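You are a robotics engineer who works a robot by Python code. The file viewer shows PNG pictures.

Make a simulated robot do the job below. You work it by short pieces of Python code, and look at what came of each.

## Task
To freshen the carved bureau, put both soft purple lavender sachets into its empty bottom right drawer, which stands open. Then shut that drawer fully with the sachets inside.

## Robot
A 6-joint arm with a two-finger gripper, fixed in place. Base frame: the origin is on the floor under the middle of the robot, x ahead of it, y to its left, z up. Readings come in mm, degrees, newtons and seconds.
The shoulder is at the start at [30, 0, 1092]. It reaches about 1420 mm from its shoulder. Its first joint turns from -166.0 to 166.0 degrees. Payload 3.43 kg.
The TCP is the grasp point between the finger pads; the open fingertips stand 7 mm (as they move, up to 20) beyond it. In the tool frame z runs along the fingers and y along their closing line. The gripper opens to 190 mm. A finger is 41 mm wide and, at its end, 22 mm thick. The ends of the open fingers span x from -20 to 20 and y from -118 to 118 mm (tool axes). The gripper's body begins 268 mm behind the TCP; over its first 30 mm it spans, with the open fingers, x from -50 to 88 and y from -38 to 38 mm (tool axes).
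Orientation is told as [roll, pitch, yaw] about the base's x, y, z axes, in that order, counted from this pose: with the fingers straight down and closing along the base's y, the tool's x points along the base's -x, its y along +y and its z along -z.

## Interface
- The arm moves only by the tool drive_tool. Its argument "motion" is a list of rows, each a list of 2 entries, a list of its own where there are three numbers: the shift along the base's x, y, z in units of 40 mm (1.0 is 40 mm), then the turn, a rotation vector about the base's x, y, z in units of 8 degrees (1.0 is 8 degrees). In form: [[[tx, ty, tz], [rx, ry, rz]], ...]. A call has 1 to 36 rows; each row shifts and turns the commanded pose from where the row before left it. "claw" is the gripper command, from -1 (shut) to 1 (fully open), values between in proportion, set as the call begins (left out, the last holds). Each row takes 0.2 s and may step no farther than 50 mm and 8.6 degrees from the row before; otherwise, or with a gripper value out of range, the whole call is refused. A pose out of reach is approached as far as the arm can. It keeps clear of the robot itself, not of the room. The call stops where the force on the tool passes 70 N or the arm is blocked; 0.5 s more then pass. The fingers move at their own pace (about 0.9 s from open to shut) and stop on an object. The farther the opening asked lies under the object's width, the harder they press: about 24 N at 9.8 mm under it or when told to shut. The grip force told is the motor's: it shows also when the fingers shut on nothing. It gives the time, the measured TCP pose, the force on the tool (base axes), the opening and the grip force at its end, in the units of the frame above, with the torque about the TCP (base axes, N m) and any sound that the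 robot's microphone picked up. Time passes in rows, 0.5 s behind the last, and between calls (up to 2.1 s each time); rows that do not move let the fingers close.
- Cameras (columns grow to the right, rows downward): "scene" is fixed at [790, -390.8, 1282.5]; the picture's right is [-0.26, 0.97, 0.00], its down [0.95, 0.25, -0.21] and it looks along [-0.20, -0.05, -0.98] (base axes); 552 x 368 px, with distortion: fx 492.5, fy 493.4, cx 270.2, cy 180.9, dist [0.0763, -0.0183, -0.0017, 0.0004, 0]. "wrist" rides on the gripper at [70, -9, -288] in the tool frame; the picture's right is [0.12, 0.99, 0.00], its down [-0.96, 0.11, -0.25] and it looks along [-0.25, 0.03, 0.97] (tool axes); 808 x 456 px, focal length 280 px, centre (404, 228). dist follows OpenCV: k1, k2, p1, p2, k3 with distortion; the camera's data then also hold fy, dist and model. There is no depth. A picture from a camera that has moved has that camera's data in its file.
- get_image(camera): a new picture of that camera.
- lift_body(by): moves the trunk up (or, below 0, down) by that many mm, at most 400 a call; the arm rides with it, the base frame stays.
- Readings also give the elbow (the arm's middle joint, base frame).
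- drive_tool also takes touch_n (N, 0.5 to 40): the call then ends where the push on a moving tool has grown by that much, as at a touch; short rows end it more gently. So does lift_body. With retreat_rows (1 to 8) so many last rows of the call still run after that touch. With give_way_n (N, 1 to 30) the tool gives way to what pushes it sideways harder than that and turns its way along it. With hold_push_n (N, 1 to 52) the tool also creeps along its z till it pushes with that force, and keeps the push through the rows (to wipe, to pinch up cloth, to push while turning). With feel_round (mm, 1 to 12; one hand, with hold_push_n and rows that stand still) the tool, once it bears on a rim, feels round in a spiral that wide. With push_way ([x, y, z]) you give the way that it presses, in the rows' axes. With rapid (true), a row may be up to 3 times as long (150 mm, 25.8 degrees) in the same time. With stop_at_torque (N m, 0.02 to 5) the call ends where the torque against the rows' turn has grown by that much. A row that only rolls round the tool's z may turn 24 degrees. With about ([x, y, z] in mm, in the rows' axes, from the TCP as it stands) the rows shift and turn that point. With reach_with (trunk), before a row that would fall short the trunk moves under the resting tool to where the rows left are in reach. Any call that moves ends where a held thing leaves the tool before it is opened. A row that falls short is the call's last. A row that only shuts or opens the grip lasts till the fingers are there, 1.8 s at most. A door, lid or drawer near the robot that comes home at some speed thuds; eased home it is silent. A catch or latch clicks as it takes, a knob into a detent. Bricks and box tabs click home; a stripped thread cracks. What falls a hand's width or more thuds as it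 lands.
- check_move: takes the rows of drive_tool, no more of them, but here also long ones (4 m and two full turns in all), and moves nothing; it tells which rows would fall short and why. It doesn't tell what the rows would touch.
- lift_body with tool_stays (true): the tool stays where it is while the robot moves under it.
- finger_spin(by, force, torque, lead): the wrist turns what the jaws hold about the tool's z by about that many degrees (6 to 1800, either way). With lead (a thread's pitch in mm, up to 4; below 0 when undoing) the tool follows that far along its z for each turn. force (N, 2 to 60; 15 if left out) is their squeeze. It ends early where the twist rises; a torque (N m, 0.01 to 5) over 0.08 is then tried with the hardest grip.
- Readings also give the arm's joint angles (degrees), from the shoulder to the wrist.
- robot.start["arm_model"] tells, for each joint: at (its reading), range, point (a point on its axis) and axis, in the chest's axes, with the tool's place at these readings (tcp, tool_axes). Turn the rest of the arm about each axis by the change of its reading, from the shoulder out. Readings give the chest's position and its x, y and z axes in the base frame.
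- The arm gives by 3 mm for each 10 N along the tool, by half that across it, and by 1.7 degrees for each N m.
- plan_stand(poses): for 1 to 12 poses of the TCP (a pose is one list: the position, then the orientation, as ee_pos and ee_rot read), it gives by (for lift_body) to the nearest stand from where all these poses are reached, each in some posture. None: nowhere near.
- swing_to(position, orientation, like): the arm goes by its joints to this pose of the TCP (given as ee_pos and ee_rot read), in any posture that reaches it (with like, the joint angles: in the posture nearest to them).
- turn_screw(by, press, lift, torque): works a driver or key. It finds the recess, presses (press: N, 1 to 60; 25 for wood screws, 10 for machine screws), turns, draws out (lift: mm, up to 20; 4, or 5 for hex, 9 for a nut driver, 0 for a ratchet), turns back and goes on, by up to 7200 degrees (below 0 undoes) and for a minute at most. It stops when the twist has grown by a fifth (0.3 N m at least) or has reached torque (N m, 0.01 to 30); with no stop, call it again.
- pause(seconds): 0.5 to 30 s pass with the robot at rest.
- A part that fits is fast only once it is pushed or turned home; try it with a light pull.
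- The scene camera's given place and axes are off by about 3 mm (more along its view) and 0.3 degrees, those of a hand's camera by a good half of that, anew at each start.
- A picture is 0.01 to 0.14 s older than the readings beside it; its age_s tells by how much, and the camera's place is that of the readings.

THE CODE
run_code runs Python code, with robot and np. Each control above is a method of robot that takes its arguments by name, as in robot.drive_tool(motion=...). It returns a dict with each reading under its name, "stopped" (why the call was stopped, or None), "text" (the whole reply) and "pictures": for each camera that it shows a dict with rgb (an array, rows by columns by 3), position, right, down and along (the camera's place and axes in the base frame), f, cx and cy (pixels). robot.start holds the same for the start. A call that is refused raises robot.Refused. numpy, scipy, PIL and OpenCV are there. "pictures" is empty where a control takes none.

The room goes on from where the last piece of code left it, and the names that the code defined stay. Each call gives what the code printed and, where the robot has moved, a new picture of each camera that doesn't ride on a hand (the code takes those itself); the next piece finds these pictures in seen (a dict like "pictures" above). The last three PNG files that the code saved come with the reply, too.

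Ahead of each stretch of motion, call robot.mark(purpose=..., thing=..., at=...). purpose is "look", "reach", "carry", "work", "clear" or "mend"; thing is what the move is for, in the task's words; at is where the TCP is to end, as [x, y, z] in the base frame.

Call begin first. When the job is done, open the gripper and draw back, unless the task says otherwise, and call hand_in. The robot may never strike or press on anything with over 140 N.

Request:
begin()

```text
The code runs in /workdir/runs/start0.
time: 0.0
ee_pos: [518.0, -348.2, 354.7]
ee_rot: [0.0, 0.0, 0.0]
force: [0.4, 0.1, 0.0]
ft_torque: [0.01, 0.02, 0.0]
width: 190.1
finger_force: 0.1
joint angles: [35.6, 74.4, 0.0, 106.6, -2.0, -1.0, -33.6]
elbow: [487.7, -328.3, 1201.2]
trunk travel left (down, up): [-69.0, 371.0]
chest position: [1.2, -0.1, 1090.3]
chest axes: [[1.0, -0.0004, -0.0009], [0.0004, 1.0, 0.0001], [0.0009, -0.0001, 1.0]]
at 0 s; pictures: scene
```

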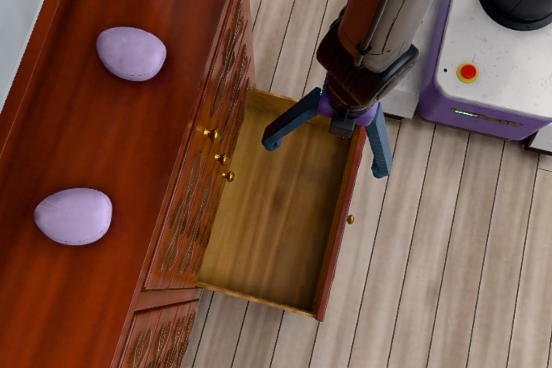

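```python
import numpy as np, cv2
from PIL import Image
print({k:v for k,v in robot.start.items() if k not in('pictures',)})
s=robot.get_image(camera='scene'); w=robot.get_image(camera='wrist')
print(s['text']);print(w['text'])
S=s['pictures']['scene'];W=w['pictures']['wrist']
for P in (S,W): print({k:v for k,v in P.items() if k!='rgb'})
Image.fromarray(S['rgb']).resize((1656,1104),Image.LANCZOS).save('s.png')
Image.fromarray(W['rgb']).resize((1616,912),Image.LANCZOS).save('w.png')
```

```text
{'stopped': None, 'text': 'time: 0.0\nee_pos: [518.0, -348.2, 354.7]\nee_rot: [0.0, 0.0, 0.0]\nforce: [0.4, 0.1, 0.0]\nft_torque: [0.01, 0.02, 0.0]\nwidth: 190.1\nfinger_force: 0.1\njoint angles: [35.6, 74.4, 0.0, 106.6, -2.0, -1.0, -33.6]\nelbow: [487.7, -328.3, 1201.2]\ntrunk travel left (down, up): [-69.0, 371.0]\nchest position: [1.2, -0.1, 1090.3]\nchest axes: [[1.0, -0.0004, -0.0009], [0.0004, 1.0, 0.0001], [0.0009, -0.0001, 1.0]]', 'time': 0.0, 'ee_pos': [518.0, -348.2, 354.7], 'ee_rot': [0.0, 0.0, 0.0], 'force': [0.4, 0.1, 0.0], 'ft_torque': [0.01, 0.02, 0.0], 'width': 190.1, 'finger_force': 0.1, 'joint angles': [35.6, 74.4, 0.0, 106.6, -2.0, -1.0, -33.6], 'elbow': [487.7, -328.3, 1201.2], 'trunk travel left (down, up)': [-69.0, 371.0], 'chest position': [1.2, -0.1, 1090.3], 'chest axes': [[1.0, -0.0004, -0.0009], [0.0004, 1.0, 0.0001], [0.0009, -0.0001, 1.0]], 'arm_model': {'at': [35.63, 74.39, 0.0, 106.58, -1.98, -0.97, -33.63], 'range': [[-164.0, 164.0], [-84.0, 118.0], [0.0, 0.0], [2.0, 147.0], [-164.0, 164.0], [-115.0, 115.0], [-172.0, 172.0]], 'point': [[29.2, 0.1, -176.5], [29.0, 0.1, 1.5], [162.9, -95.9, 47.7], [485.0, -326.8, 112.0], [519.8, -351.7, -26.4], [516.0, -348.8, -318.7], [516.1, -348.8, -388.7]], 'axis': [[0.0009, -0.0001, -1.0], [0.5826, 0.8128, 0.0005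], [0.0, 0.0, 0.0], [0.5826, 0.8128, 0.0005], [-0.0129, 0.0098, -0.9999], [0.5541, 0.8325, 0.001], [0.0012, 0.0005, -1.0]], 'slides': [False, False, False, False, False, False, False], 'tcp': [516.5, -348.6, -733.7], 'tool_axes': [[-1.0, 0.0003, -0.0012], [0.0003, 1.0, 0.0005], [0.0012, 0.0005, -1.0]]}}
taken
taken
{'position': array([ 790. , -390.8, 1282.5]), 'right': array([-0.2586,  0.966 ,  0.    ]), 'down': array([ 0.9452,  0.2531, -0.2063]), 'along': array([-0.1993, -0.0534, -0.9785]), 'f': 492.5, 'cx': 270.2, 'cy': 180.9, 'fy': 493.4, 'dist': array([ 0.0763, -0.0183, -0.0017,  0.0004,  0.    ]), 'model': 'radial', 'age_s': 0.042}
{'position': array([ 447.2, -358.4,  643.4]), 'right': array([-1.192e-01,  9.929e-01, -1.000e-04]), 'down': array([0.9621, 0.1156, 0.2469]), 'along': array([ 0.2451,  0.0293, -0.969 ]), 'f': 280.3, 'cx': 404.0, 'cy': 228.0, 'age_s': 0.03}
at 0 s; pictures: s.png, w.png
```

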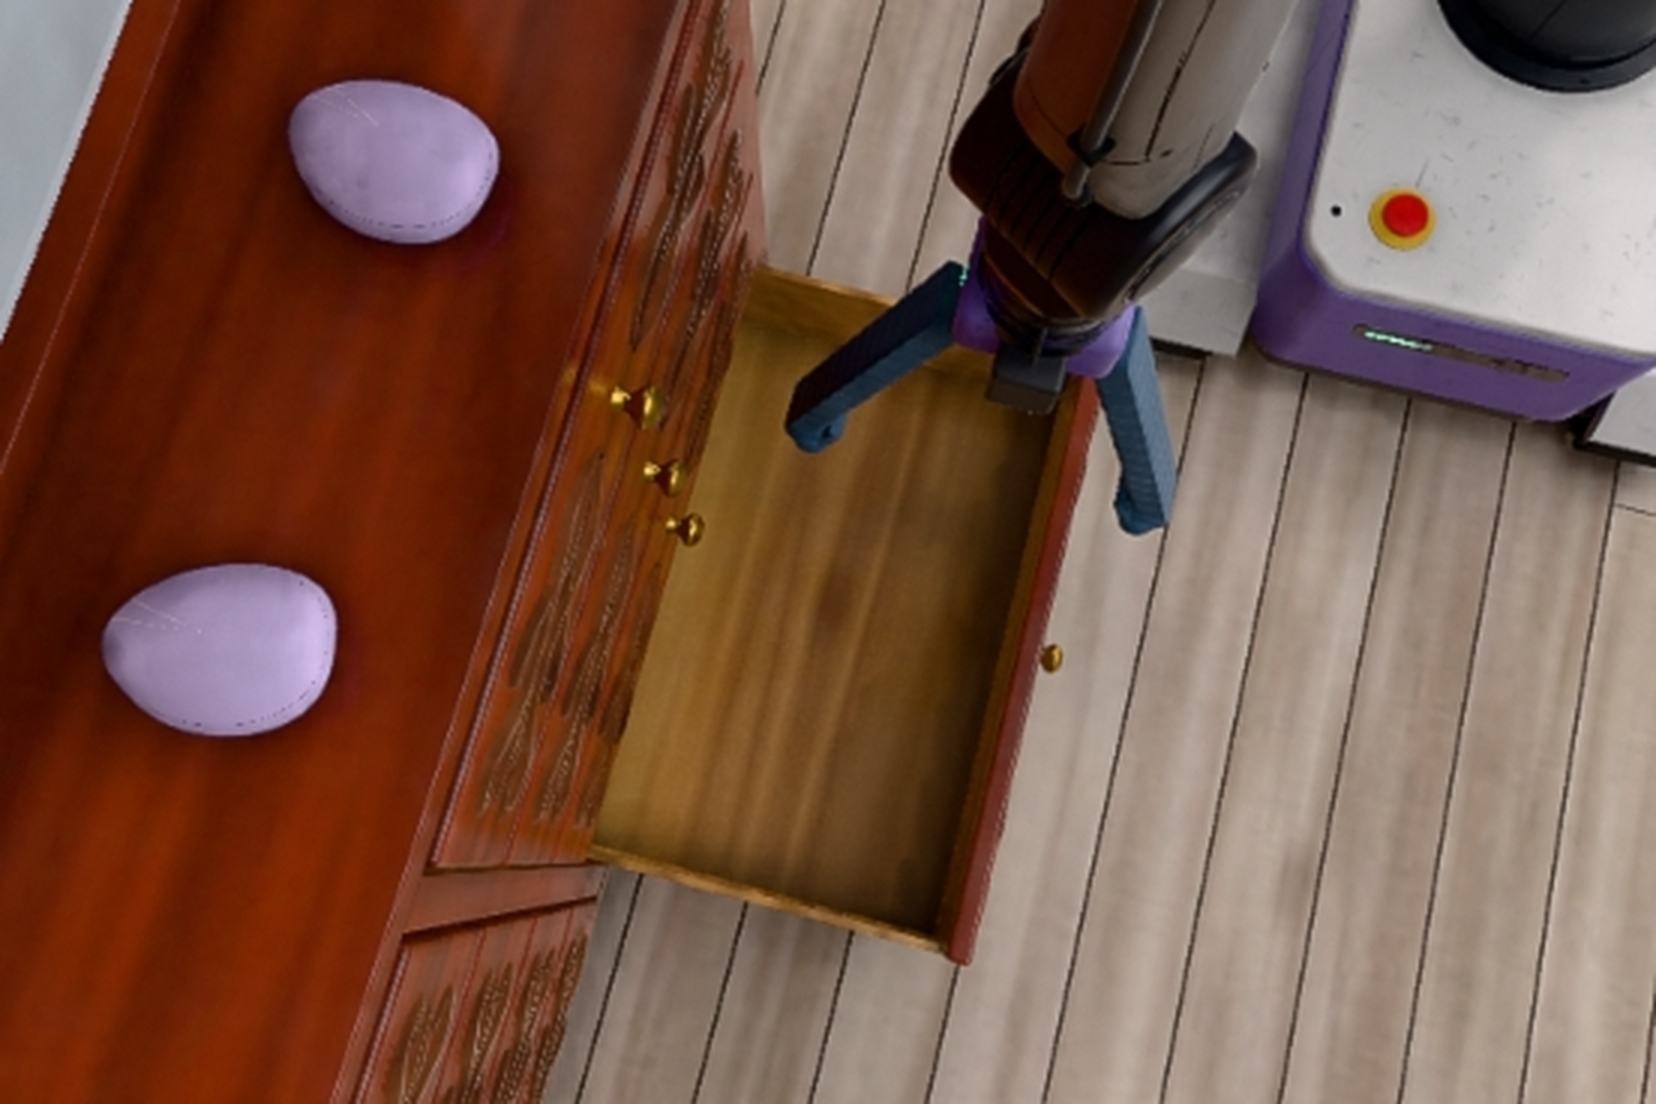

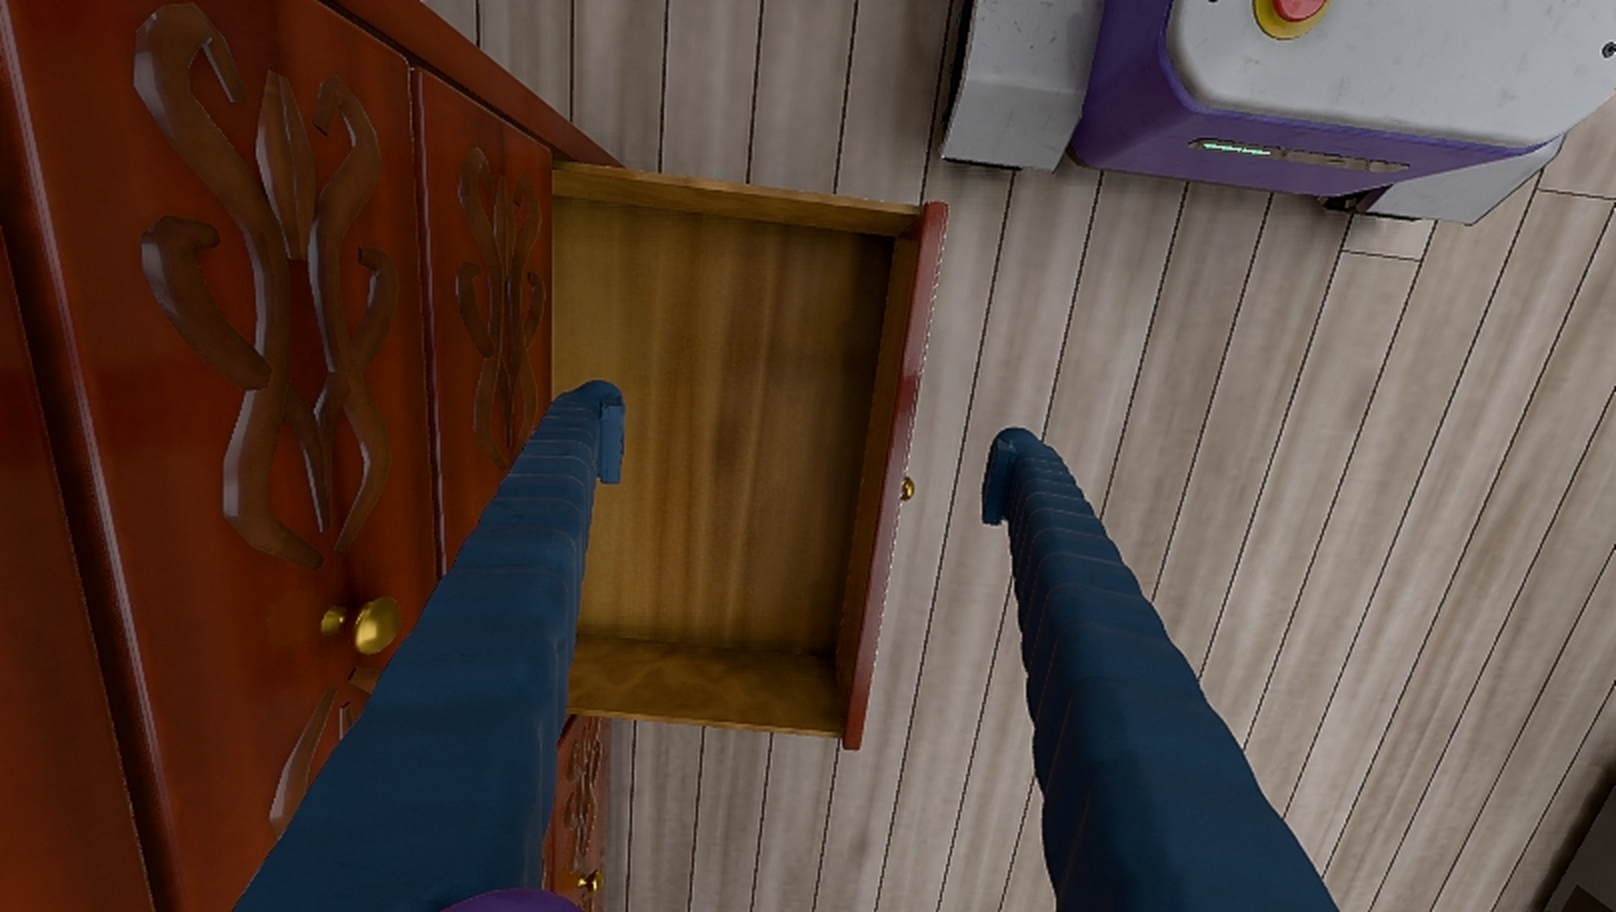

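```python
def ray(P,u,v,sc=1):
    u=(u+0.5)/sc-0.5; v=(v+0.5)/sc-0.5
    K=np.array([[P['f'],0,P['cx']],[0,P.get('fy',P['f']),P['cy']],[0,0,1]])
    d=np.array(P.get('dist',np.zeros(5)),float)
    x,y=cv2.undistortPoints(np.array([[[u,v]]],float),K,d)[0,0]
    r=x*np.array(P['right'])+y*np.array(P['down'])+np.array(P['along'])
    return np.array(P['position'],float), r/np.linalg.norm(r)
def tri(*rs):
    A=np.zeros((3,3));b=np.zeros(3)
    for o,d in rs:
        M=np.eye(3)-np.outer(d,d);A+=M;b+=M@o
    p=np.linalg.solve(A,b)
    return p.round(1),[round(float(np.linalg.norm(np.cross(p-o,d))),1) for o,d in rs]
def plane(r,val,ax=2):
    o,d=r; return (o+d*(val-o[ax])/d[ax]).round(1)
def proj(P,p):
    p=np.atleast_2d(np.array(p,float))-P['position']
    c=np.stack([p@P['right'],p@P['down'],p@P['along']],1)
    K=np.array([[P['f'],0,P['cx']],[0,P.get('fy',P['f']),P['cy']],[0,0,1]])
    return cv2.projectPoints(c,np.zeros(3),np.zeros(3),K,np.array(P.get('dist',np.zeros(5)),float))[0][:,0]
S0,W0=S,W
for n,a,b in [('knob',(1051,658),(907,489)),('front corner',(959,963),(851,748)),('side-front',(945,947),(843,732)),('floor corner',(935,928),(836,655)),
  ('k1',(650,405),(377,625)),('k2',(672,478),(377,625)),('k3',(692,529),(377,625)),('back side top',(757,265),(553,162)),('estop',(1404,214),(1298,0))]:
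    print(n,tri(ray(S,*a,3),ray(W,*b,2)))
Image.fromarray(S['rgb'][60:340,170:400]).resize((230*5,280*5),Image.LANCZOS).save('s.png')
Image.fromarray(np.clip(W['rgb'][50:400,250:500].astype(float)*1.6,0,255).astype('uint8')).resize((250*4,350*4),Image.LANCZOS).save('w.png')
```

```text
knob (array([ 595.9, -248.4,  137.2]), [1.6, 1.6])
front corner (array([ 833.1, -272.2,  202.8]), [0.1, 0.1])
side-front (array([ 825.5, -281.7,  192.2]), [1.6, 1.6])
floor corner (array([ 817.4, -282.9,   80.6]), [0.4, 0.4])
k1 (array([ 576.6, -531.4,  449.8]), [20.5, 20.5])
k2 (array([ 598.7, -528.2,  426.7]), [0.2, 0.2])
k3 (array([ 613.7, -522.6,  414.7]), [15.4, 15.4])
back side top (array([ 367.8, -548.4,  207.8]), [2.7, 2.7])
estop (array([231.5, -90.7, 253.6]), [1.5, 1.5])
at 0 s; pictures: s.png, w.png
```

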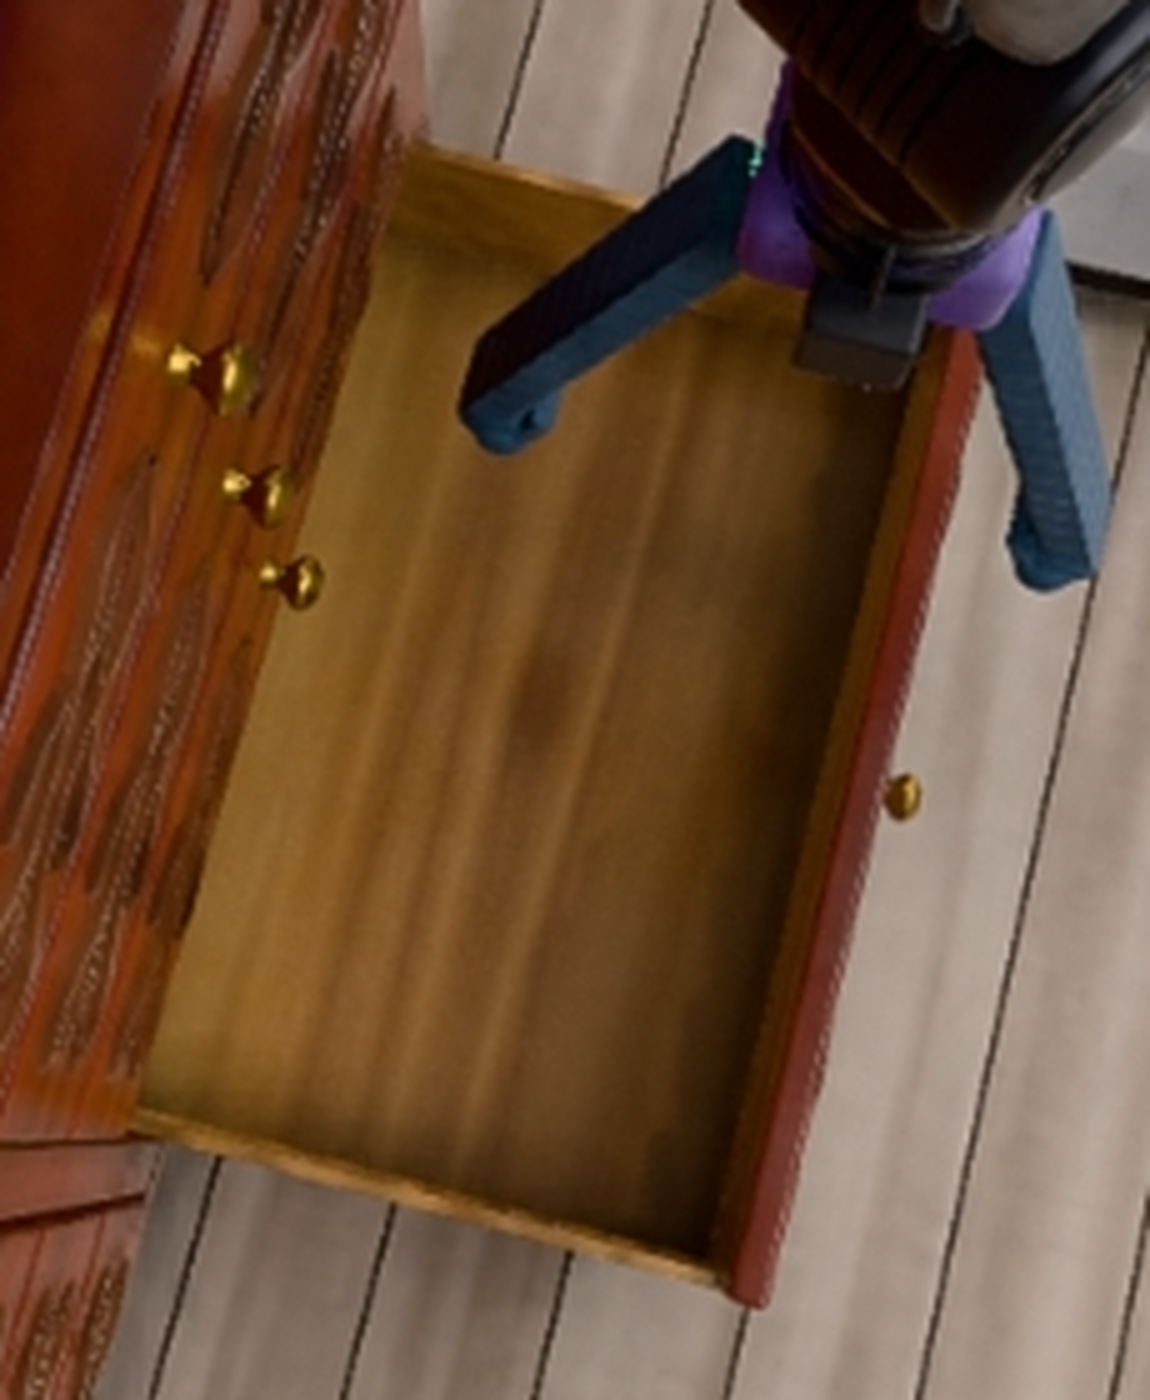

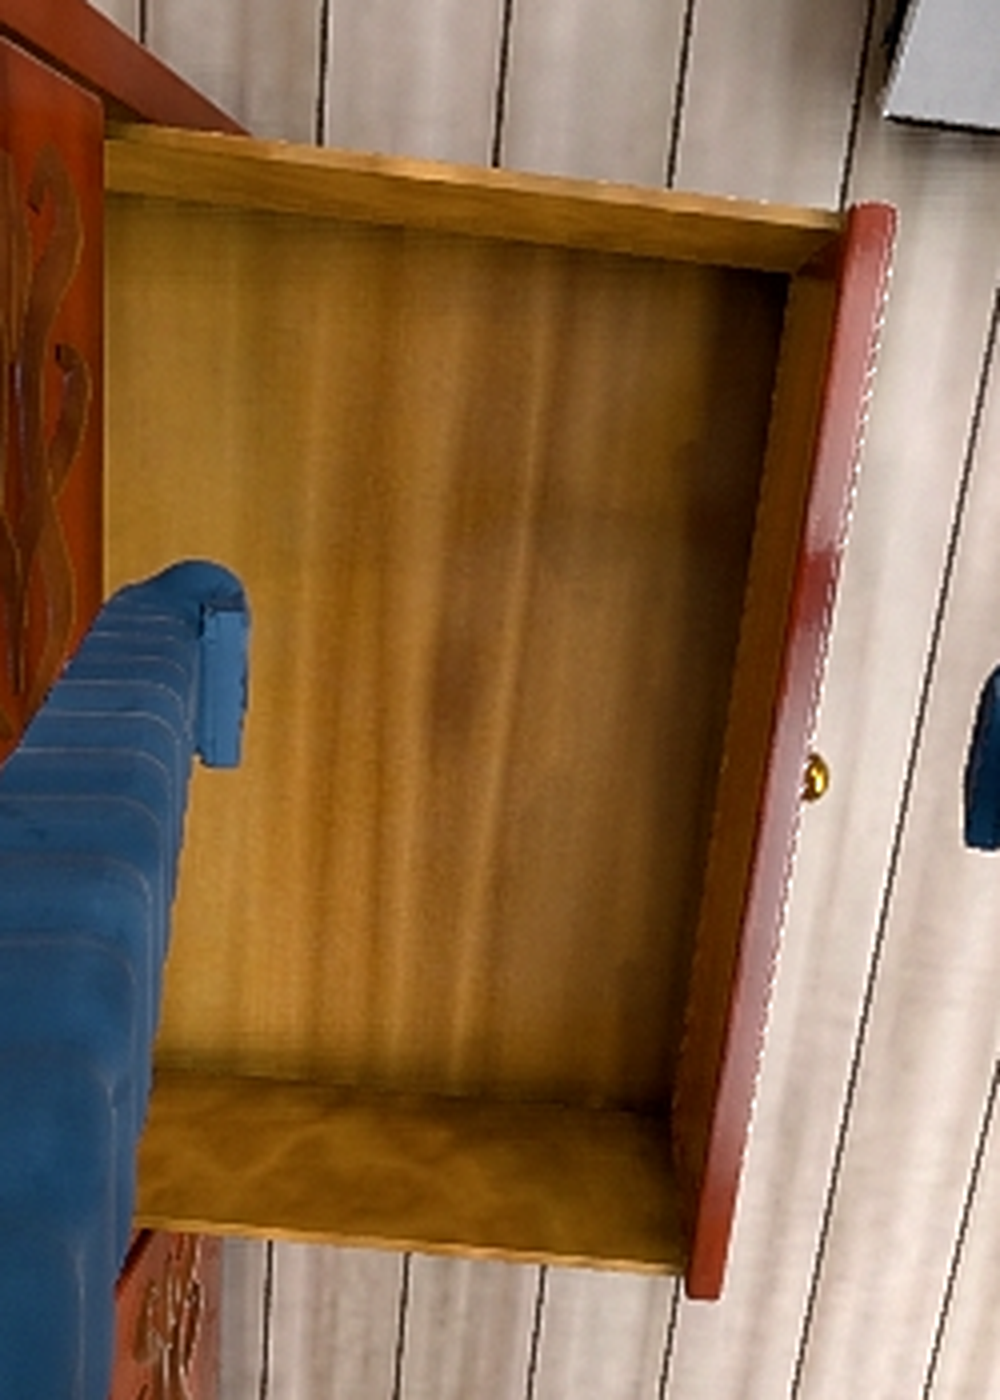

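```python
for a in [(650,405),(672,478),(692,529)]: print(plane(ray(S,*a,3),598,0), plane(ray(S,*a,3),-528,1))
for a in [(617,400),(648,471),(670,525)]: print('base',plane(ray(S,*a,3),598,0))
print('knob base',tri(ray(S,648,471,3),ray(W,331,621,2)))
print('front top edge')
for b in [(925,203),(948,205),(843,748),(859,749)]: print(plane(ray(W,*b,2),203))
for a in [(1080,380),(1098,385),(948,960),(970,964)]: print(plane(ray(S,*a,3),203))
print('floor')
for b in [(893,237),(836,655),(555,197),(580,635)]: print(plane(ray(W,*b,2),80))
print('knot',tri(ray(S,833,600,3),ray(W,730,445,2)))
print('lower edge of drawer 3')
for b in [(552,150),(552,390)]: print(plane(ray(W,*b,2),210))
print('top edge')
for a in [(675,0),(560,370),(425,830),(333,1100)]: print([plane(ray(S,*a,3),z) for z in (650,680,710)])
print('wrist edges')
for b in [(412,65),(440,570),(0,30),(175,900),(0,230),(130,900)]: print(plane(ray(W,*b,2),-550,1))
rgb=S['rgb'].astype(int)
m=((rgb[...,2]>90)&(rgb[...,2]>rgb[...,1]+8)).astype('uint8'); m[:,190:]=0
n,l,st,c=cv2.connectedComponentsWithStats(m)
masks=[]
for i in range(1,n):
    if st[i,4]>1000:
        cn=max(cv2.findContours((l==i).astype('uint8'),cv2.RETR_EXTERNAL,cv2.CHAIN_APPROX_NONE)[0],key=len)[:,0]
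        masks.append(cn)
        for z in (670,690,710):
            pts=np.array([plane(ray(S,*p),z) for p in cn])[:,:2].astype('float32')
            print(st[i],z,pts.mean(0),cv2.fitEllipse(pts),cv2.minAreaRect(pts))
Image.fromarray(S['rgb'][0:280,0:230]).resize((230*5,280*5),Image.LANCZOS).save('s.png')
```

```text
[ 598.  -525.9  572.6] [ 595.  -528.   561.5]
[ 598.  -528.8  424. ] [ 599.1 -528.   428.9]
[ 598.  -527.9  283.9] [ 597.9 -528.   283.3]
base [ 598.  -544.   565.9]
base [ 598.  -543.5  425.9]
base [ 598.  -544.3  277.6]
knob base (array([ 597.9, -544. ,  429.3]), [1.3, 1.3])
front top edge
[ 359.7 -283.7  203. ]
[ 359.  -266.8  203. ]
[ 833.9 -279.5  203. ]
[ 833.2 -264.5  203. ]
[ 394.5 -285.2  203. ]
[ 394.9 -271.1  203. ]
[ 833.2 -280.3  203. ]
[ 831.8 -264.8  203. ]
floor
[ 368.1 -287.7   80. ]
[ 817.8 -282.4   80. ]
[ 371.1 -604.5   80. ]
[ 826.9 -572.7   80. ]
knot (array([ 586.8, -425.2,   80.3]), [2.0, 2.0])
lower edge of drawer 3
[ 358.3 -550.1  210. ]
[ 527.7 -548.9  210. ]
top edge
[array([ 427. , -554.3,  650. ]), array([ 444.2, -546.6,  680. ]), array([ 461.4, -538.8,  710. ])]
[array([ 613.8, -554.4,  650. ]), array([ 622.2, -546.7,  680. ]), array([ 630.5, -538.9,  710. ])]
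[array([ 820.8, -549.7,  650. ]), array([ 819.4, -542.2,  680. ]), array([ 817.9, -534.6,  710. ])]
[array([ 929.9, -551.4,  650. ]), array([ 923.3, -543.8,  680. ]), array([ 916.6, -536.1,  710. ])]
wrist edges
[ 360.1 -550.   353.2]
[ 612.7 -550.   349.9]
[ 406.7 -550.   494.7]
[ 665.5 -550.   495.4]
[ 450.9 -550.   502.1]
[ 651.1 -550.   506.3]
[  98   27   68   54 2843] 670 [ 544.17535 -648.0847 ] ((544.6813354492188, -647.0794677734375), (70.55231475830078, 93.58387756347656), 169.1852569580078) ((545.064208984375, -650.1513061523438), (93.25240325927734, 71.3853988647461), 82.19986724853516)
[  98   27   68   54 2843] 690 [ 552.1989 -639.6851] ((552.691650390625, -638.7138061523438), (68.24895477294922, 90.52678680419922), 169.22518920898438) ((553.1023559570312, -641.6071166992188), (90.21492767333984, 69.06216430664062), 82.40489959716797)
[  98   27   68   54 2843] 710 [ 560.22626 -631.28217] ((560.699951171875, -630.3422241210938), (65.94200897216797, 87.47199249267578), 169.19129943847656) ((561.0880126953125, -633.1722412109375), (87.18856048583984, 66.73048400878906), 82.34967803955078)
[  35  188   77   57 3485] 670 [ 769.5811  -646.61176] ((770.1334838867188, -646.5308837890625), (70.35580444335938, 93.23521423339844), 14.631467819213867) ((771.0816650390625, -648.8228149414062), (69.87450408935547, 92.92013549804688), 15.172633171081543)
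[  35  188   77   57 3485] 690 [ 770.2464  -638.25934] ((770.7819213867188, -638.182373046875), (68.05311584472656, 90.19683074951172), 14.607370376586914) ((771.6459350585938, -640.3814086914062), (67.53181457519531, 89.9211196899414), 14.994987487792969)
[  35  188   77   57 3485] 710 [ 770.90576 -629.90515] ((771.4216918945312, -629.8306884765625), (65.7569808959961, 87.16841888427734), 14.611210823059082) ((772.3238525390625, -631.9679565429688), (65.27943420410156, 86.87491607666016), 15.124038696289062)
at 0 s; pictures: s.png
```

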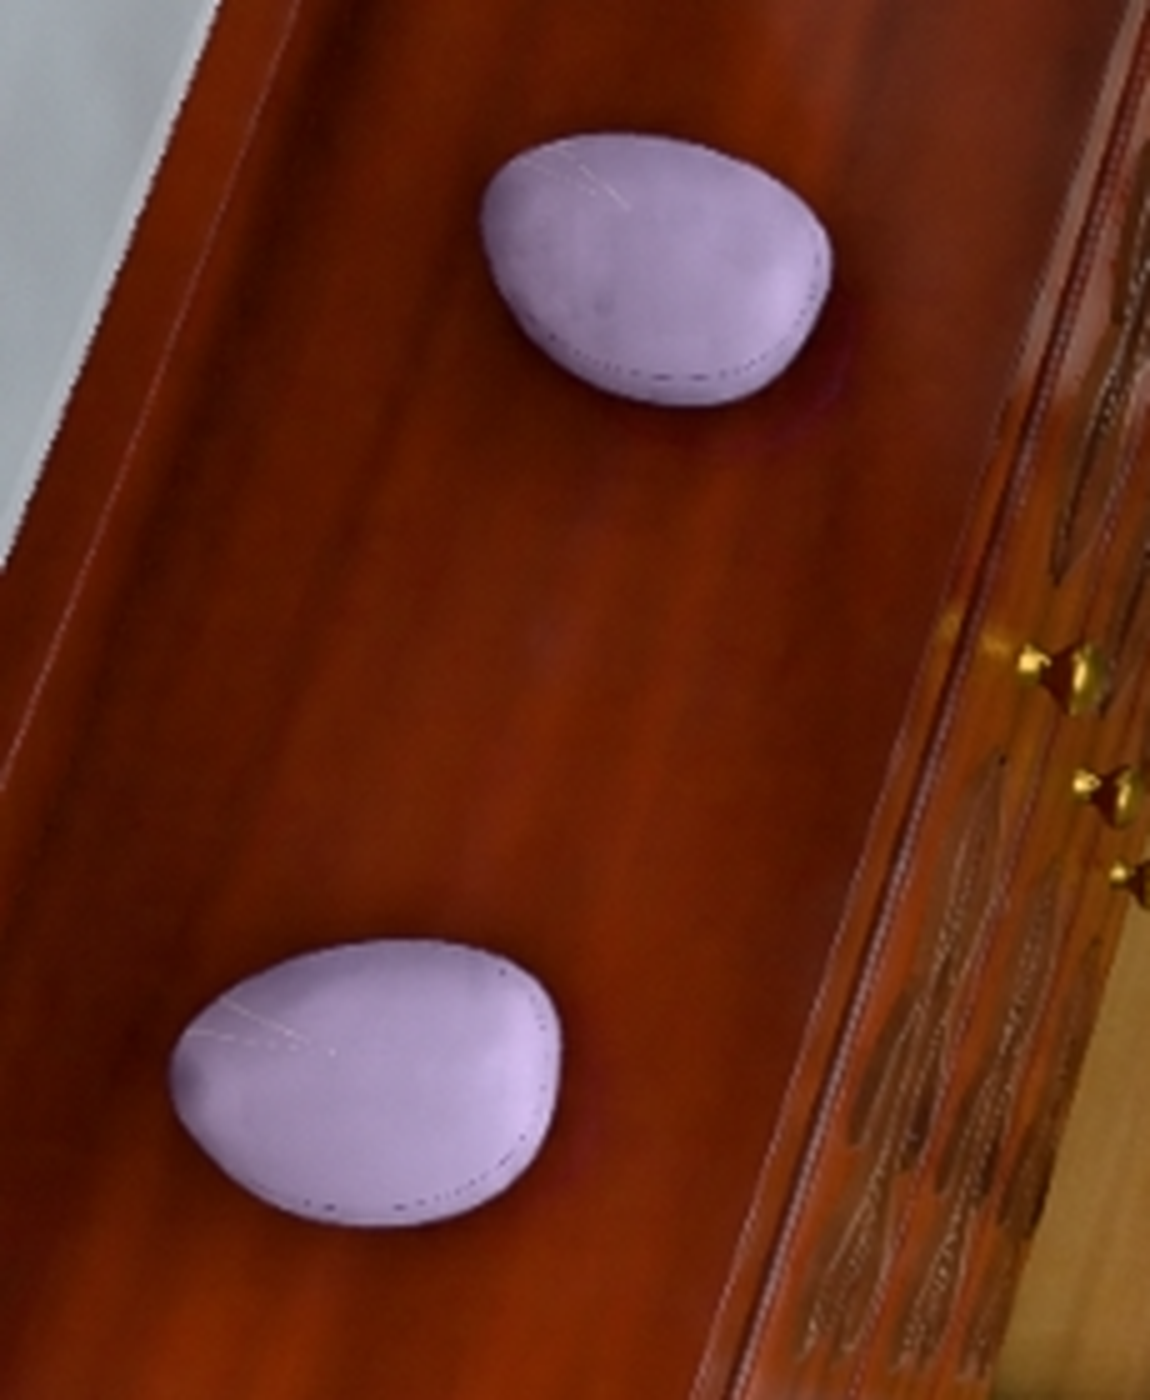

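```python
from scipy.spatial.transform import Rotation as Rot, Slerp
for a in [(297,0),(0,790),(220,0),(0,560)]: print([plane(ray(S,*a,5),z) for z in (670,720)])
cur={'p':np.array(robot.start['ee_pos']),'r':np.array(robot.start['ee_rot'])}
def bez(c,t):
    c=[np.array(x,float) for x in c]
    while len(c)>1: c=[(1-t)*a+t*b for a,b in zip(c[:-1],c[1:])]
    return c[0]
def path(ctrl,rot=None,step=42,dstep=7.5,p0=None,r0=None,rwin=(0,1),nmin=3,ramp=0.25):
    p0=cur['p'] if p0 is None else np.array(p0,float); r0=cur['r'] if r0 is None else r0
    rot=r0 if rot is None else rot
    pts=np.array([bez([p0]+list(ctrl),t) for t in np.linspace(0,1,400)])
    s=np.r_[0,np.cumsum(np.linalg.norm(np.diff(pts,axis=0),axis=1))]
    R0=Rot.from_euler('xyz',r0,degrees=True);R1=Rot.from_euler('xyz',rot,degrees=True)
    rv=(R1*R0.inv()).as_rotvec(degrees=True)
    for n in range(nmin,37):
        t=(np.arange(n)+.5)/n
        v=np.minimum(1,np.minimum(t,1-t)/ramp); u=np.r_[0,np.cumsum(v)]/v.sum()
        P=np.stack([np.interp(u*s[-1],s,pts[:,k]) for k in range(3)],1)
        ur=np.clip((u-rwin[0])/(rwin[1]-rwin[0]),0,1)
        if np.linalg.norm(np.diff(P,axis=0),axis=1).max()<=step and np.diff(ur).max()*np.linalg.norm(rv)<=dstep: break
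    rows=[[(d/40).tolist(),(rv*k/8).tolist()] for d,k in zip(np.diff(P,axis=0),np.diff(ur))]
    return rows,P
def go(rows,**k):
    r=robot.drive_tool(motion=rows,**k)
    cur['p']=np.array(r['ee_pos']);cur['r']=np.array(r['ee_rot'])
    print(r['text']);return r
def claw(w): return w/95-1
Z=[[0,0,0],[0,0,0]]
rows,P=path([(520,-350,720),(530,-400,850),(552,-636,785)],[0,0,-101],rwin=(0,.9))
print(len(rows));print(P.round())
print(robot.check_move(motion=rows)['text'])
print(robot.plan_stand(poses=[[552,-640,690,0,0,-101],[770,-638,690,0,0,-75],[770,-638,790,0,0,-75],[520,-410,100,0,0,-90],[680,-410,100,0,0,-90],[598,-200,140,0,0,-90],[598,-500,140,0,0,-90]])['text'])
```

```text
[array([ 498.8, -762.9,  670. ]), array([ 522.6, -732.5,  720. ])]
[array([ 724.7, -760.7,  670. ]), array([ 730. , -730.5,  720. ])]
[array([ 504.5, -782.3,  670. ]), array([ 527.8, -750.4,  720. ])]
[array([ 667.8, -782.4,  670. ]), array([ 677.7, -750.5,  720. ])]
21
[[ 518. -348.  355.]
 [ 518. -348.  359.]
 [ 518. -348.  370.]
 [ 518. -349.  390.]
 [ 518. -349.  417.]
 [ 519. -350.  452.]
 [ 519. -352.  493.]
 [ 520. -355.  534.]
 [ 521. -359.  574.]
 [ 522. -365.  615.]
 [ 523. -374.  655.]
 [ 525. -386.  693.]
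 [ 527. -404.  730.]
 [ 531. -429.  762.]
 [ 534. -462.  786.]
 [ 539. -500.  798.]
 [ 543. -541.  801.]
 [ 546. -575.  798.]
 [ 549. -602.  793.]
 [ 551. -621.  789.]
 [ 552. -632.  786.]
 [ 552. -636.  785.]]
every row is in reach
by: None
at 0 s; pictures: scene
```

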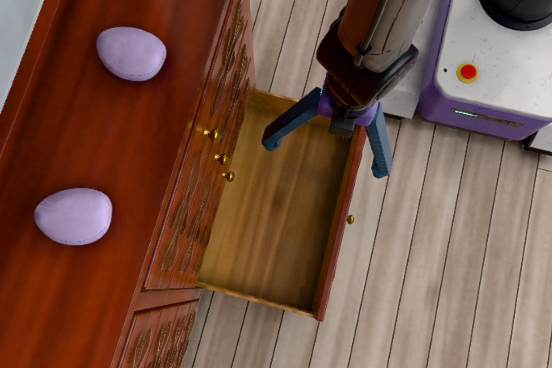

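```python
for p in [[552,-640,690,0,0,-101],[770,-638,690,0,0,-75],[770,-638,790,0,0,-75],[480,-410,100,0,0,-90],[520,-410,100,0,0,-90],[620,-410,100,0,0,-90],[680,-410,100,0,0,-90],[598,-200,140,0,0,-90],[598,-500,140,0,0,-90]]:
    print(p,robot.plan_stand(poses=[p])['text'])
def chk(*poses):
    p=cur['p'];R=Rot.from_euler('xyz',cur['r'],degrees=True);rows=[]
    for q in poses:
        R1=Rot.from_euler('xyz',q[3:],degrees=True)
        rows.append([((np.array(q[:3])-p)/40).tolist(),((R1*R.inv()).as_rotvec(degrees=True)/8).tolist()]);p=np.array(q[:3]);R=R1
    print(robot.check_move(motion=rows)['text'])
chk([520,-380,790,0,0,-75],[770,-638,790,0,0,-75],[770,-638,690,0,0,-75])
chk([520,-410,300,0,0,-90],[520,-410,100,0,0,-90],[620,-410,100,0,0,-90],[680,-410,100,0,0,-90])
```

```text
[552, -640, 690, 0, 0, -101] by: 0.0
[770, -638, 690, 0, 0, -75] by: None
[770, -638, 790, 0, 0, -75] by: None
[480, -410, 100, 0, 0, -90] by: 0.0
[520, -410, 100, 0, 0, -90] by: 0.0
[620, -410, 100, 0, 0, -90] by: 0.0
[680, -410, 100, 0, 0, -90] by: None
[598, -200, 140, 0, 0, -90] by: 0.0
[598, -500, 140, 0, 0, -90] by: 0.0
every row is in reach
every row is in reach
at 0 s; pictures: scene
```

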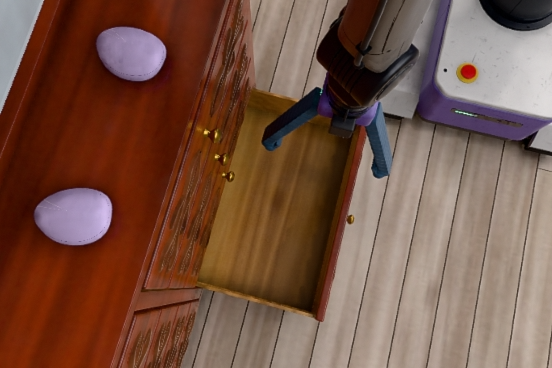

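```python
robot.mark(purpose='reach',thing='first lavender sachet',at=[552,-640,692])
rows,P=path([(520,-350,720),(530,-400,850),(552,-636,780)],[0,0,-101],rwin=(0,.9))
r=go(rows,claw=claw(115))
W1=robot.get_image(camera='wrist')['pictures']['wrist']
Image.fromarray(W1['rgb']).resize((1616,912),Image.LANCZOS).save('w.png')
```

```text
time: 5.3
ee_pos: [550.4, -636.6, 779.9]
ee_rot: [0.0, 0.0, -100.9]
force: [0.0, 0.1, -0.2]
ft_torque: [-0.01, 0.01, 0.01]
width: 114.8
finger_force: 0.1
joint angles: [50.8, 48.9, 0.0, 80.1, 0.1, 51.0, 50.1]
elbow: [319.8, -357.0, 1433.2]
joints allow a turn about the tool's z of: [120.0, -220.0]
trunk travel left (down, up): [-69.0, 371.0]
chest position: [0.9, -0.1, 1090.3]
chest axes: [[1.0, -0.0002, -0.0007], [0.0002, 1.0, 0.0], [0.0007, 0.0, 1.0]]
at 5 s; pictures: scene, w.png
```

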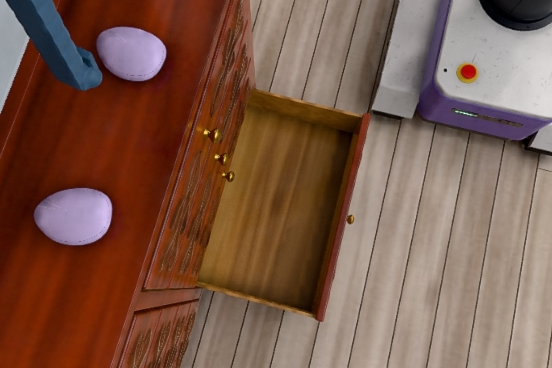

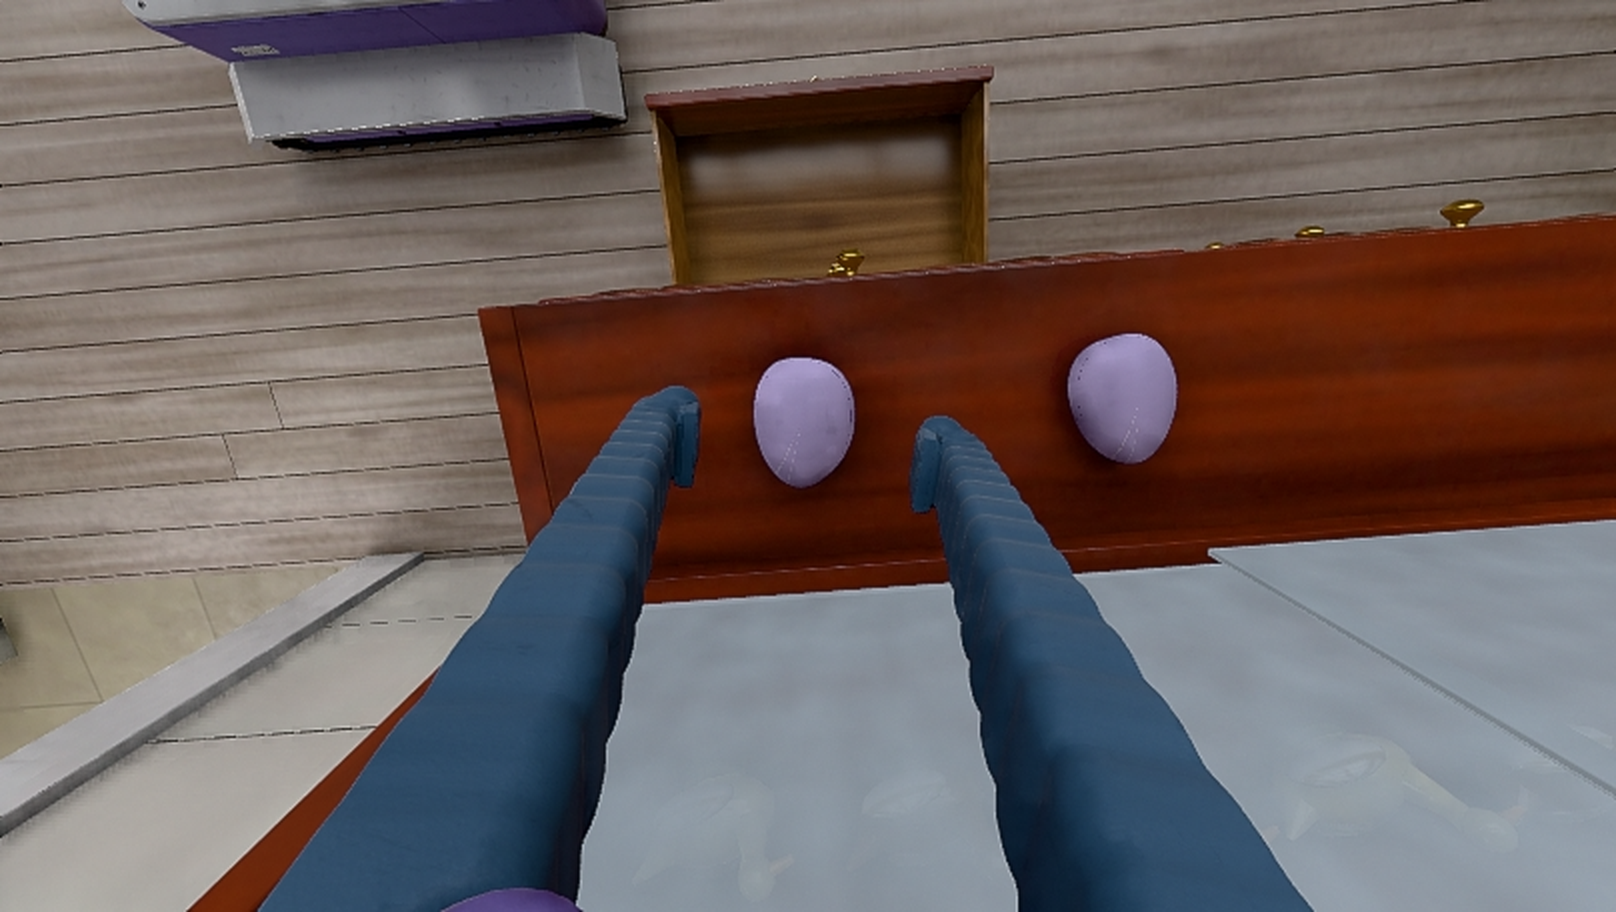

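```python
def blobs(P,amin=300):
    rgb=P['rgb'].astype(int)
    m=((rgb[...,2]>70)&(rgb[...,2]>rgb[...,1]+12)&(rgb[...,0]>rgb[...,1]+4)&(rgb[...,1]>0.6*rgb[...,2])).astype('uint8')
    n,l,st,c=cv2.connectedComponentsWithStats(m)
    return [(c[i],st[i],max(cv2.findContours((l==i).astype('uint8'),cv2.RETR_EXTERNAL,cv2.CHAIN_APPROX_NONE)[0],key=len)[:,0]) for i in range(1,n) if st[i,4]>amin]
bw=sorted(blobs(W1,1000),key=lambda b:b[0][0]);bs=blobs(S0,1000)
for b in bw+bs: print(b[0],b[1])
bs=[b for b in bs if b[0][0]<200]
for a,b in zip(bs,bw):
    p,e=tri(ray(S0,*a[0]),ray(W1,*b[0]));print(p,e)
    for P_,cn in((S0,a[2]),(W1,b[2])):
        pts=np.array([plane(ray(P_,*q),p[2]) for q in cn])[:,:2].astype('float32');print(cv2.fitEllipse(pts))
for z in (640,650,660,670,680):
    print(z,'seam',plane(ray(S0,297,0,5),z),plane(ray(S0,0,790,5),z),plane(ray(W1,660,578,2),z),plane(ray(W1,930,558,2),z),plane(ray(W1,1100,548,2),z))
    print('  edge',plane(ray(S0,560,370,3),z),plane(ray(S0,425,830,3),z),plane(ray(W1,479,309,2),z),plane(ray(W1,512,308,2),z),plane(ray(W1,1300,240,2),z))
print(tri(ray(S0,650,405,3),ray(W1,850,257,2)))
print(tri(ray(S0,970,964,3),ray(W1,993,67,2),ray(W0,859,749,2)))
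print(tri(ray(S0,935,928,3),ray(W1,961,114,2),ray(W0,836,655,2)))
print(tri(ray(W1,677,137,2),ray(W0,893,237,2)))
Image.fromarray(W1['rgb'][110:310,330:630]).resize((1500,1000),Image.LANCZOS).save('w.png')
```

```text
[401.24052591 208.96287703] [ 377  179   50   64 2586]
[561.65433907 197.22372757] [ 534  167   55   64 2731]
[469.10117361  91.04775395] [ 419    0  133  140 2471]
[131.11023352  52.50927198] [  97   27   70   54 2912]
[ 74.64536199 215.7138009 ] [  35  188   78   57 3536]
[ 548.2 -640.8  681. ] [2.7, 2.7]
((549.3455200195312, -642.9833984375), (70.07373046875, 92.91712188720703), 170.88311767578125)
((546.8287963867188, -639.7196044921875), (70.44538879394531, 91.90567779541016), 175.11886596679688)
[ 770.4 -639.   684.5] [1.8, 1.8]
((770.6160278320312, -640.5477294921875), (69.05474853515625, 91.84805297851562), 14.421751976013184)
((769.4508056640625, -638.3924560546875), (70.86551666259766, 92.03343963623047), 22.204914093017578)
640 seam [ 484.5 -781.2  640. ] [ 721.5 -778.8  640. ] [ 416.1 -772.9  640. ] [ 642.5 -770.9  640. ] [ 782.9 -772.   640. ]
  edge [ 611. -557.  640.] [ 821.3 -552.2  640. ] [ 312.  -546.5  640. ] [ 336.6 -547.5  640. ] [ 913.3 -541.4  640. ]
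650 seam [ 489.3 -775.1  650. ] [ 722.6 -772.8  650. ] [ 419.4 -768.1  650. ] [ 640.5 -766.2  650. ] [ 777.7 -767.3  650. ]
  edge [ 613.8 -554.4  650. ] [ 820.8 -549.7  650. ] [ 317.7 -547.   650. ] [ 341.7 -548.   650. ] [ 905. -542.  650.]
660 seam [ 494. -769.  660.] [ 723.6 -766.7  660. ] [ 422.6 -763.3  660. ] [ 638.4 -761.4  660. ] [ 772.4 -762.5  660. ]
  edge [ 616.6 -551.9  660. ] [ 820.4 -547.2  660. ] [ 323.3 -547.5  660. ] [ 346.8 -548.5  660. ] [ 896.7 -542.6  660. ]
670 seam [ 498.8 -762.9  670. ] [ 724.7 -760.7  670. ] [ 425.9 -758.5  670. ] [ 636.4 -756.7  670. ] [ 767.1 -757.8  670. ]
  edge [ 619.4 -549.3  670. ] [ 819.9 -544.7  670. ] [ 329.  -547.9  670. ] [ 351.9 -548.9  670. ] [ 888.4 -543.2  670. ]
680 seam [ 503.5 -756.8  680. ] [ 725.8 -754.7  680. ] [ 429.1 -753.7  680. ] [ 634.4 -752.   680. ] [ 761.8 -753.   680. ]
  edge [ 622.2 -546.7  680. ] [ 819.4 -542.2  680. ] [ 334.7 -548.4  680. ] [ 357.  -549.4  680. ] [ 880.1 -543.8  680. ]
(array([ 595.5, -525.1,  568.3]), [2.0, 2.0])
(array([ 830. , -264.5,  206. ]), [1.8, 2.5, 0.8])
(array([ 817.1, -282.4,   81.9]), [1.0, 1.2, 0.5])
(array([ 374. , -292.6,  119.7]), [0.3, 0.3])
at 5 s; pictures: w.png
```

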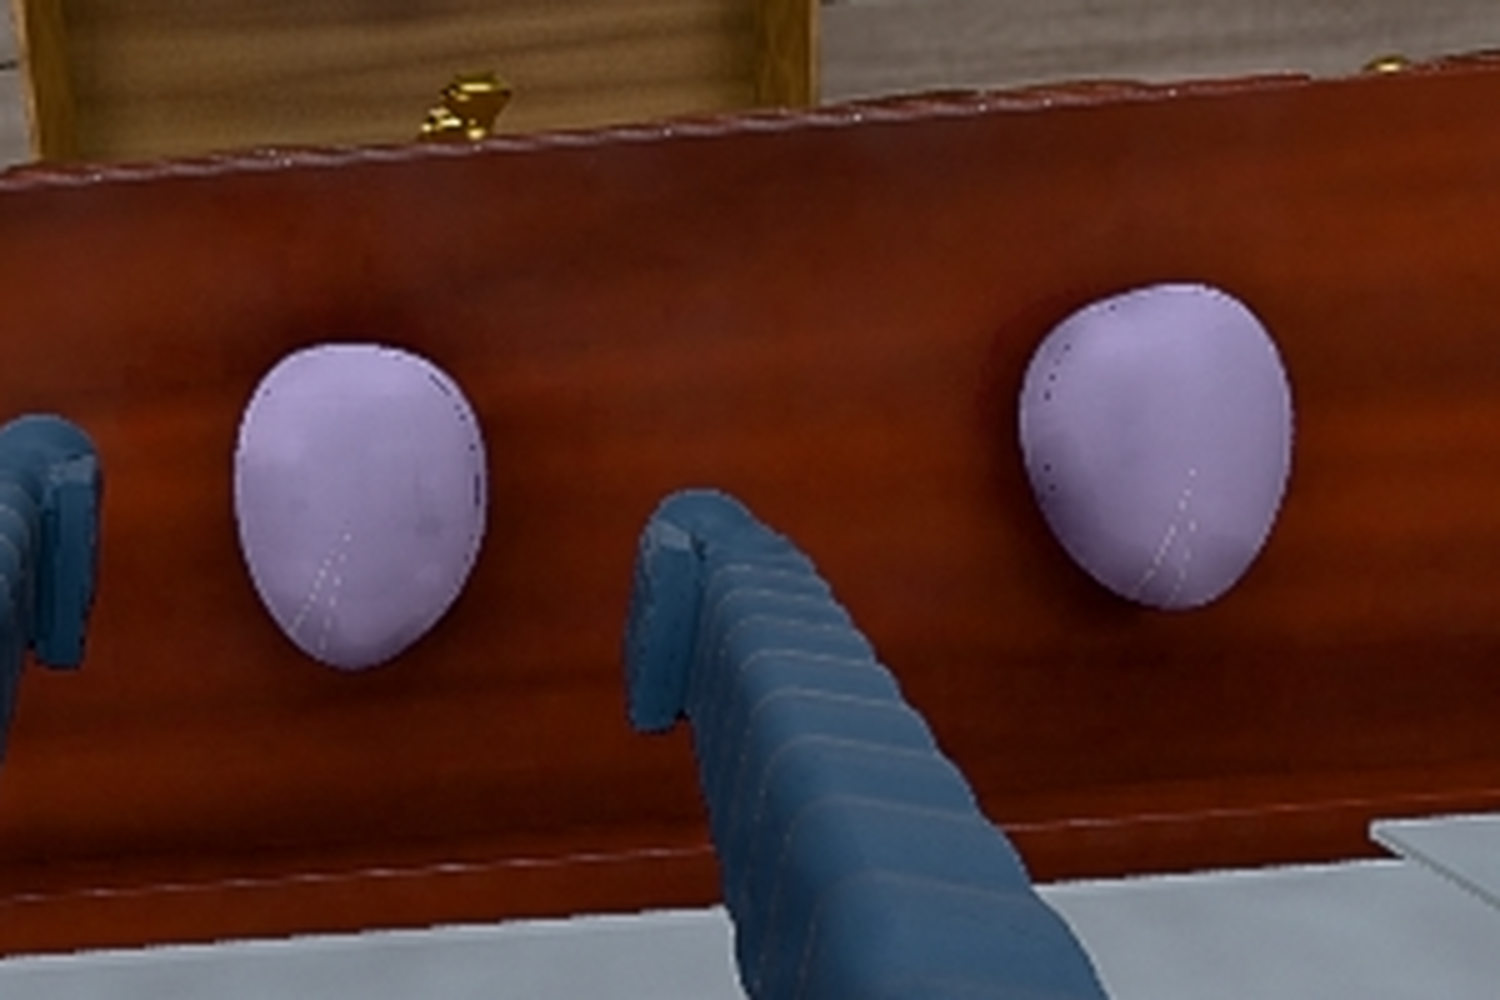

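```python
for b in [(422,0),(625,167),(520,80)]: print('outer',plane(ray(W0,*b,2),-549,1),plane(ray(W0,*b,2),-553,1))
for b in [(345,0),(565,152)]: print('inner',plane(ray(W0,*b,2),-549,1))
for z in (630,640,650): print(plane(ray(W1,541,301,2),z))
print(plane(ray(W1,645,96,2),205),plane(ray(W1,993,67,2),205))
# stitch ends on top of the sachets
print(tri(ray(S0,628,210,5),ray(W1,330*5+347,110*5+537,5)))
print(tri(ray(S0,333,1052,5),ray(W1,330*5+1192,110*5+472,5)))
```

```text
outer [ 331.2 -549.   345.8] [ 328.7 -553.   339.6]
outer [ 333.1 -549.    55.4] [ 330.7 -553.    43. ]
outer [ 331.4 -549.   256.7] [ 329.  -553.   248.6]
inner [ 352.6 -549.   391.6]
inner [ 354.6 -549.   191. ]
[ 354.4 -543.6  630. ]
[ 359.  -544.1  640. ]
[ 363.6 -544.7  650. ]
[ 353.4 -263.8  205. ] [ 828.1 -263.   205. ]
(array([ 543.8, -646.9,  698. ]), [0.9, 0.9])
(array([ 767.6, -643.7,  704.3]), [0.4, 0.4])
at 5 s; pictures: none, as the robot has not moved
```

```python
rows,P=path([(548,-639,686)],[0,0,-98],step=25)
r=go(rows)
if not r['stopped'] and abs(r['force'][2])<6:
    r=go([Z],claw=claw(45))
W2=robot.get_image(camera='wrist')['pictures']['wrist']
Image.fromarray(W2['rgb']).resize((1616,912),Image.LANCZOS).save('w.png')
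```

```text
time: 6.8
ee_pos: [548.7, -639.1, 687.7]
ee_rot: [0.1, 0.3, -98.1]
force: [0.1, 0.6, -0.3]
ft_torque: [-0.05, 0.09, -0.04]
width: 114.8
finger_force: 0.0
joint angles: [51.1, 54.9, 0.0, 81.1, 0.4, 44.1, 46.8]
elbow: [339.2, -383.0, 1384.3]
joints allow a turn about the tool's z of: [120.0, -220.0]
trunk travel left (down, up): [-69.0, 371.0]
chest position: [1.2, 0.0, 1090.3]
chest axes: [[1.0, -0.0001, -0.0009], [0.0001, 1.0, 0.0], [0.0009, 0.0, 1.0]]
time: 7.7
ee_pos: [547.7, -638.7, 689.7]
ee_rot: [0.0, 0.1, -98.0]
force: [-2.5, 1.1, 7.0]
mean force: [-0.95, 0.05, 3.57]
ft_torque: [0.03, 0.04, 0.04]
width: 48.1
finger_force: 8.3
joint angles: [51.0, 54.7, 0.0, 81.2, 0.1, 44.1, 47.1]
elbow: [339.5, -381.4, 1380.1]
joints allow a turn about the tool's z of: [120.0, -220.0]
trunk travel left (down, up): [-69.0, 371.0]
chest position: [0.7, 0.1, 1090.3]
chest axes: [[1.0, -0.0001, -0.0004], [0.0001, 1.0, -0.0001], [0.0004, 0.0001, 1.0]]
at 8 s; pictures: scene, w.png
```

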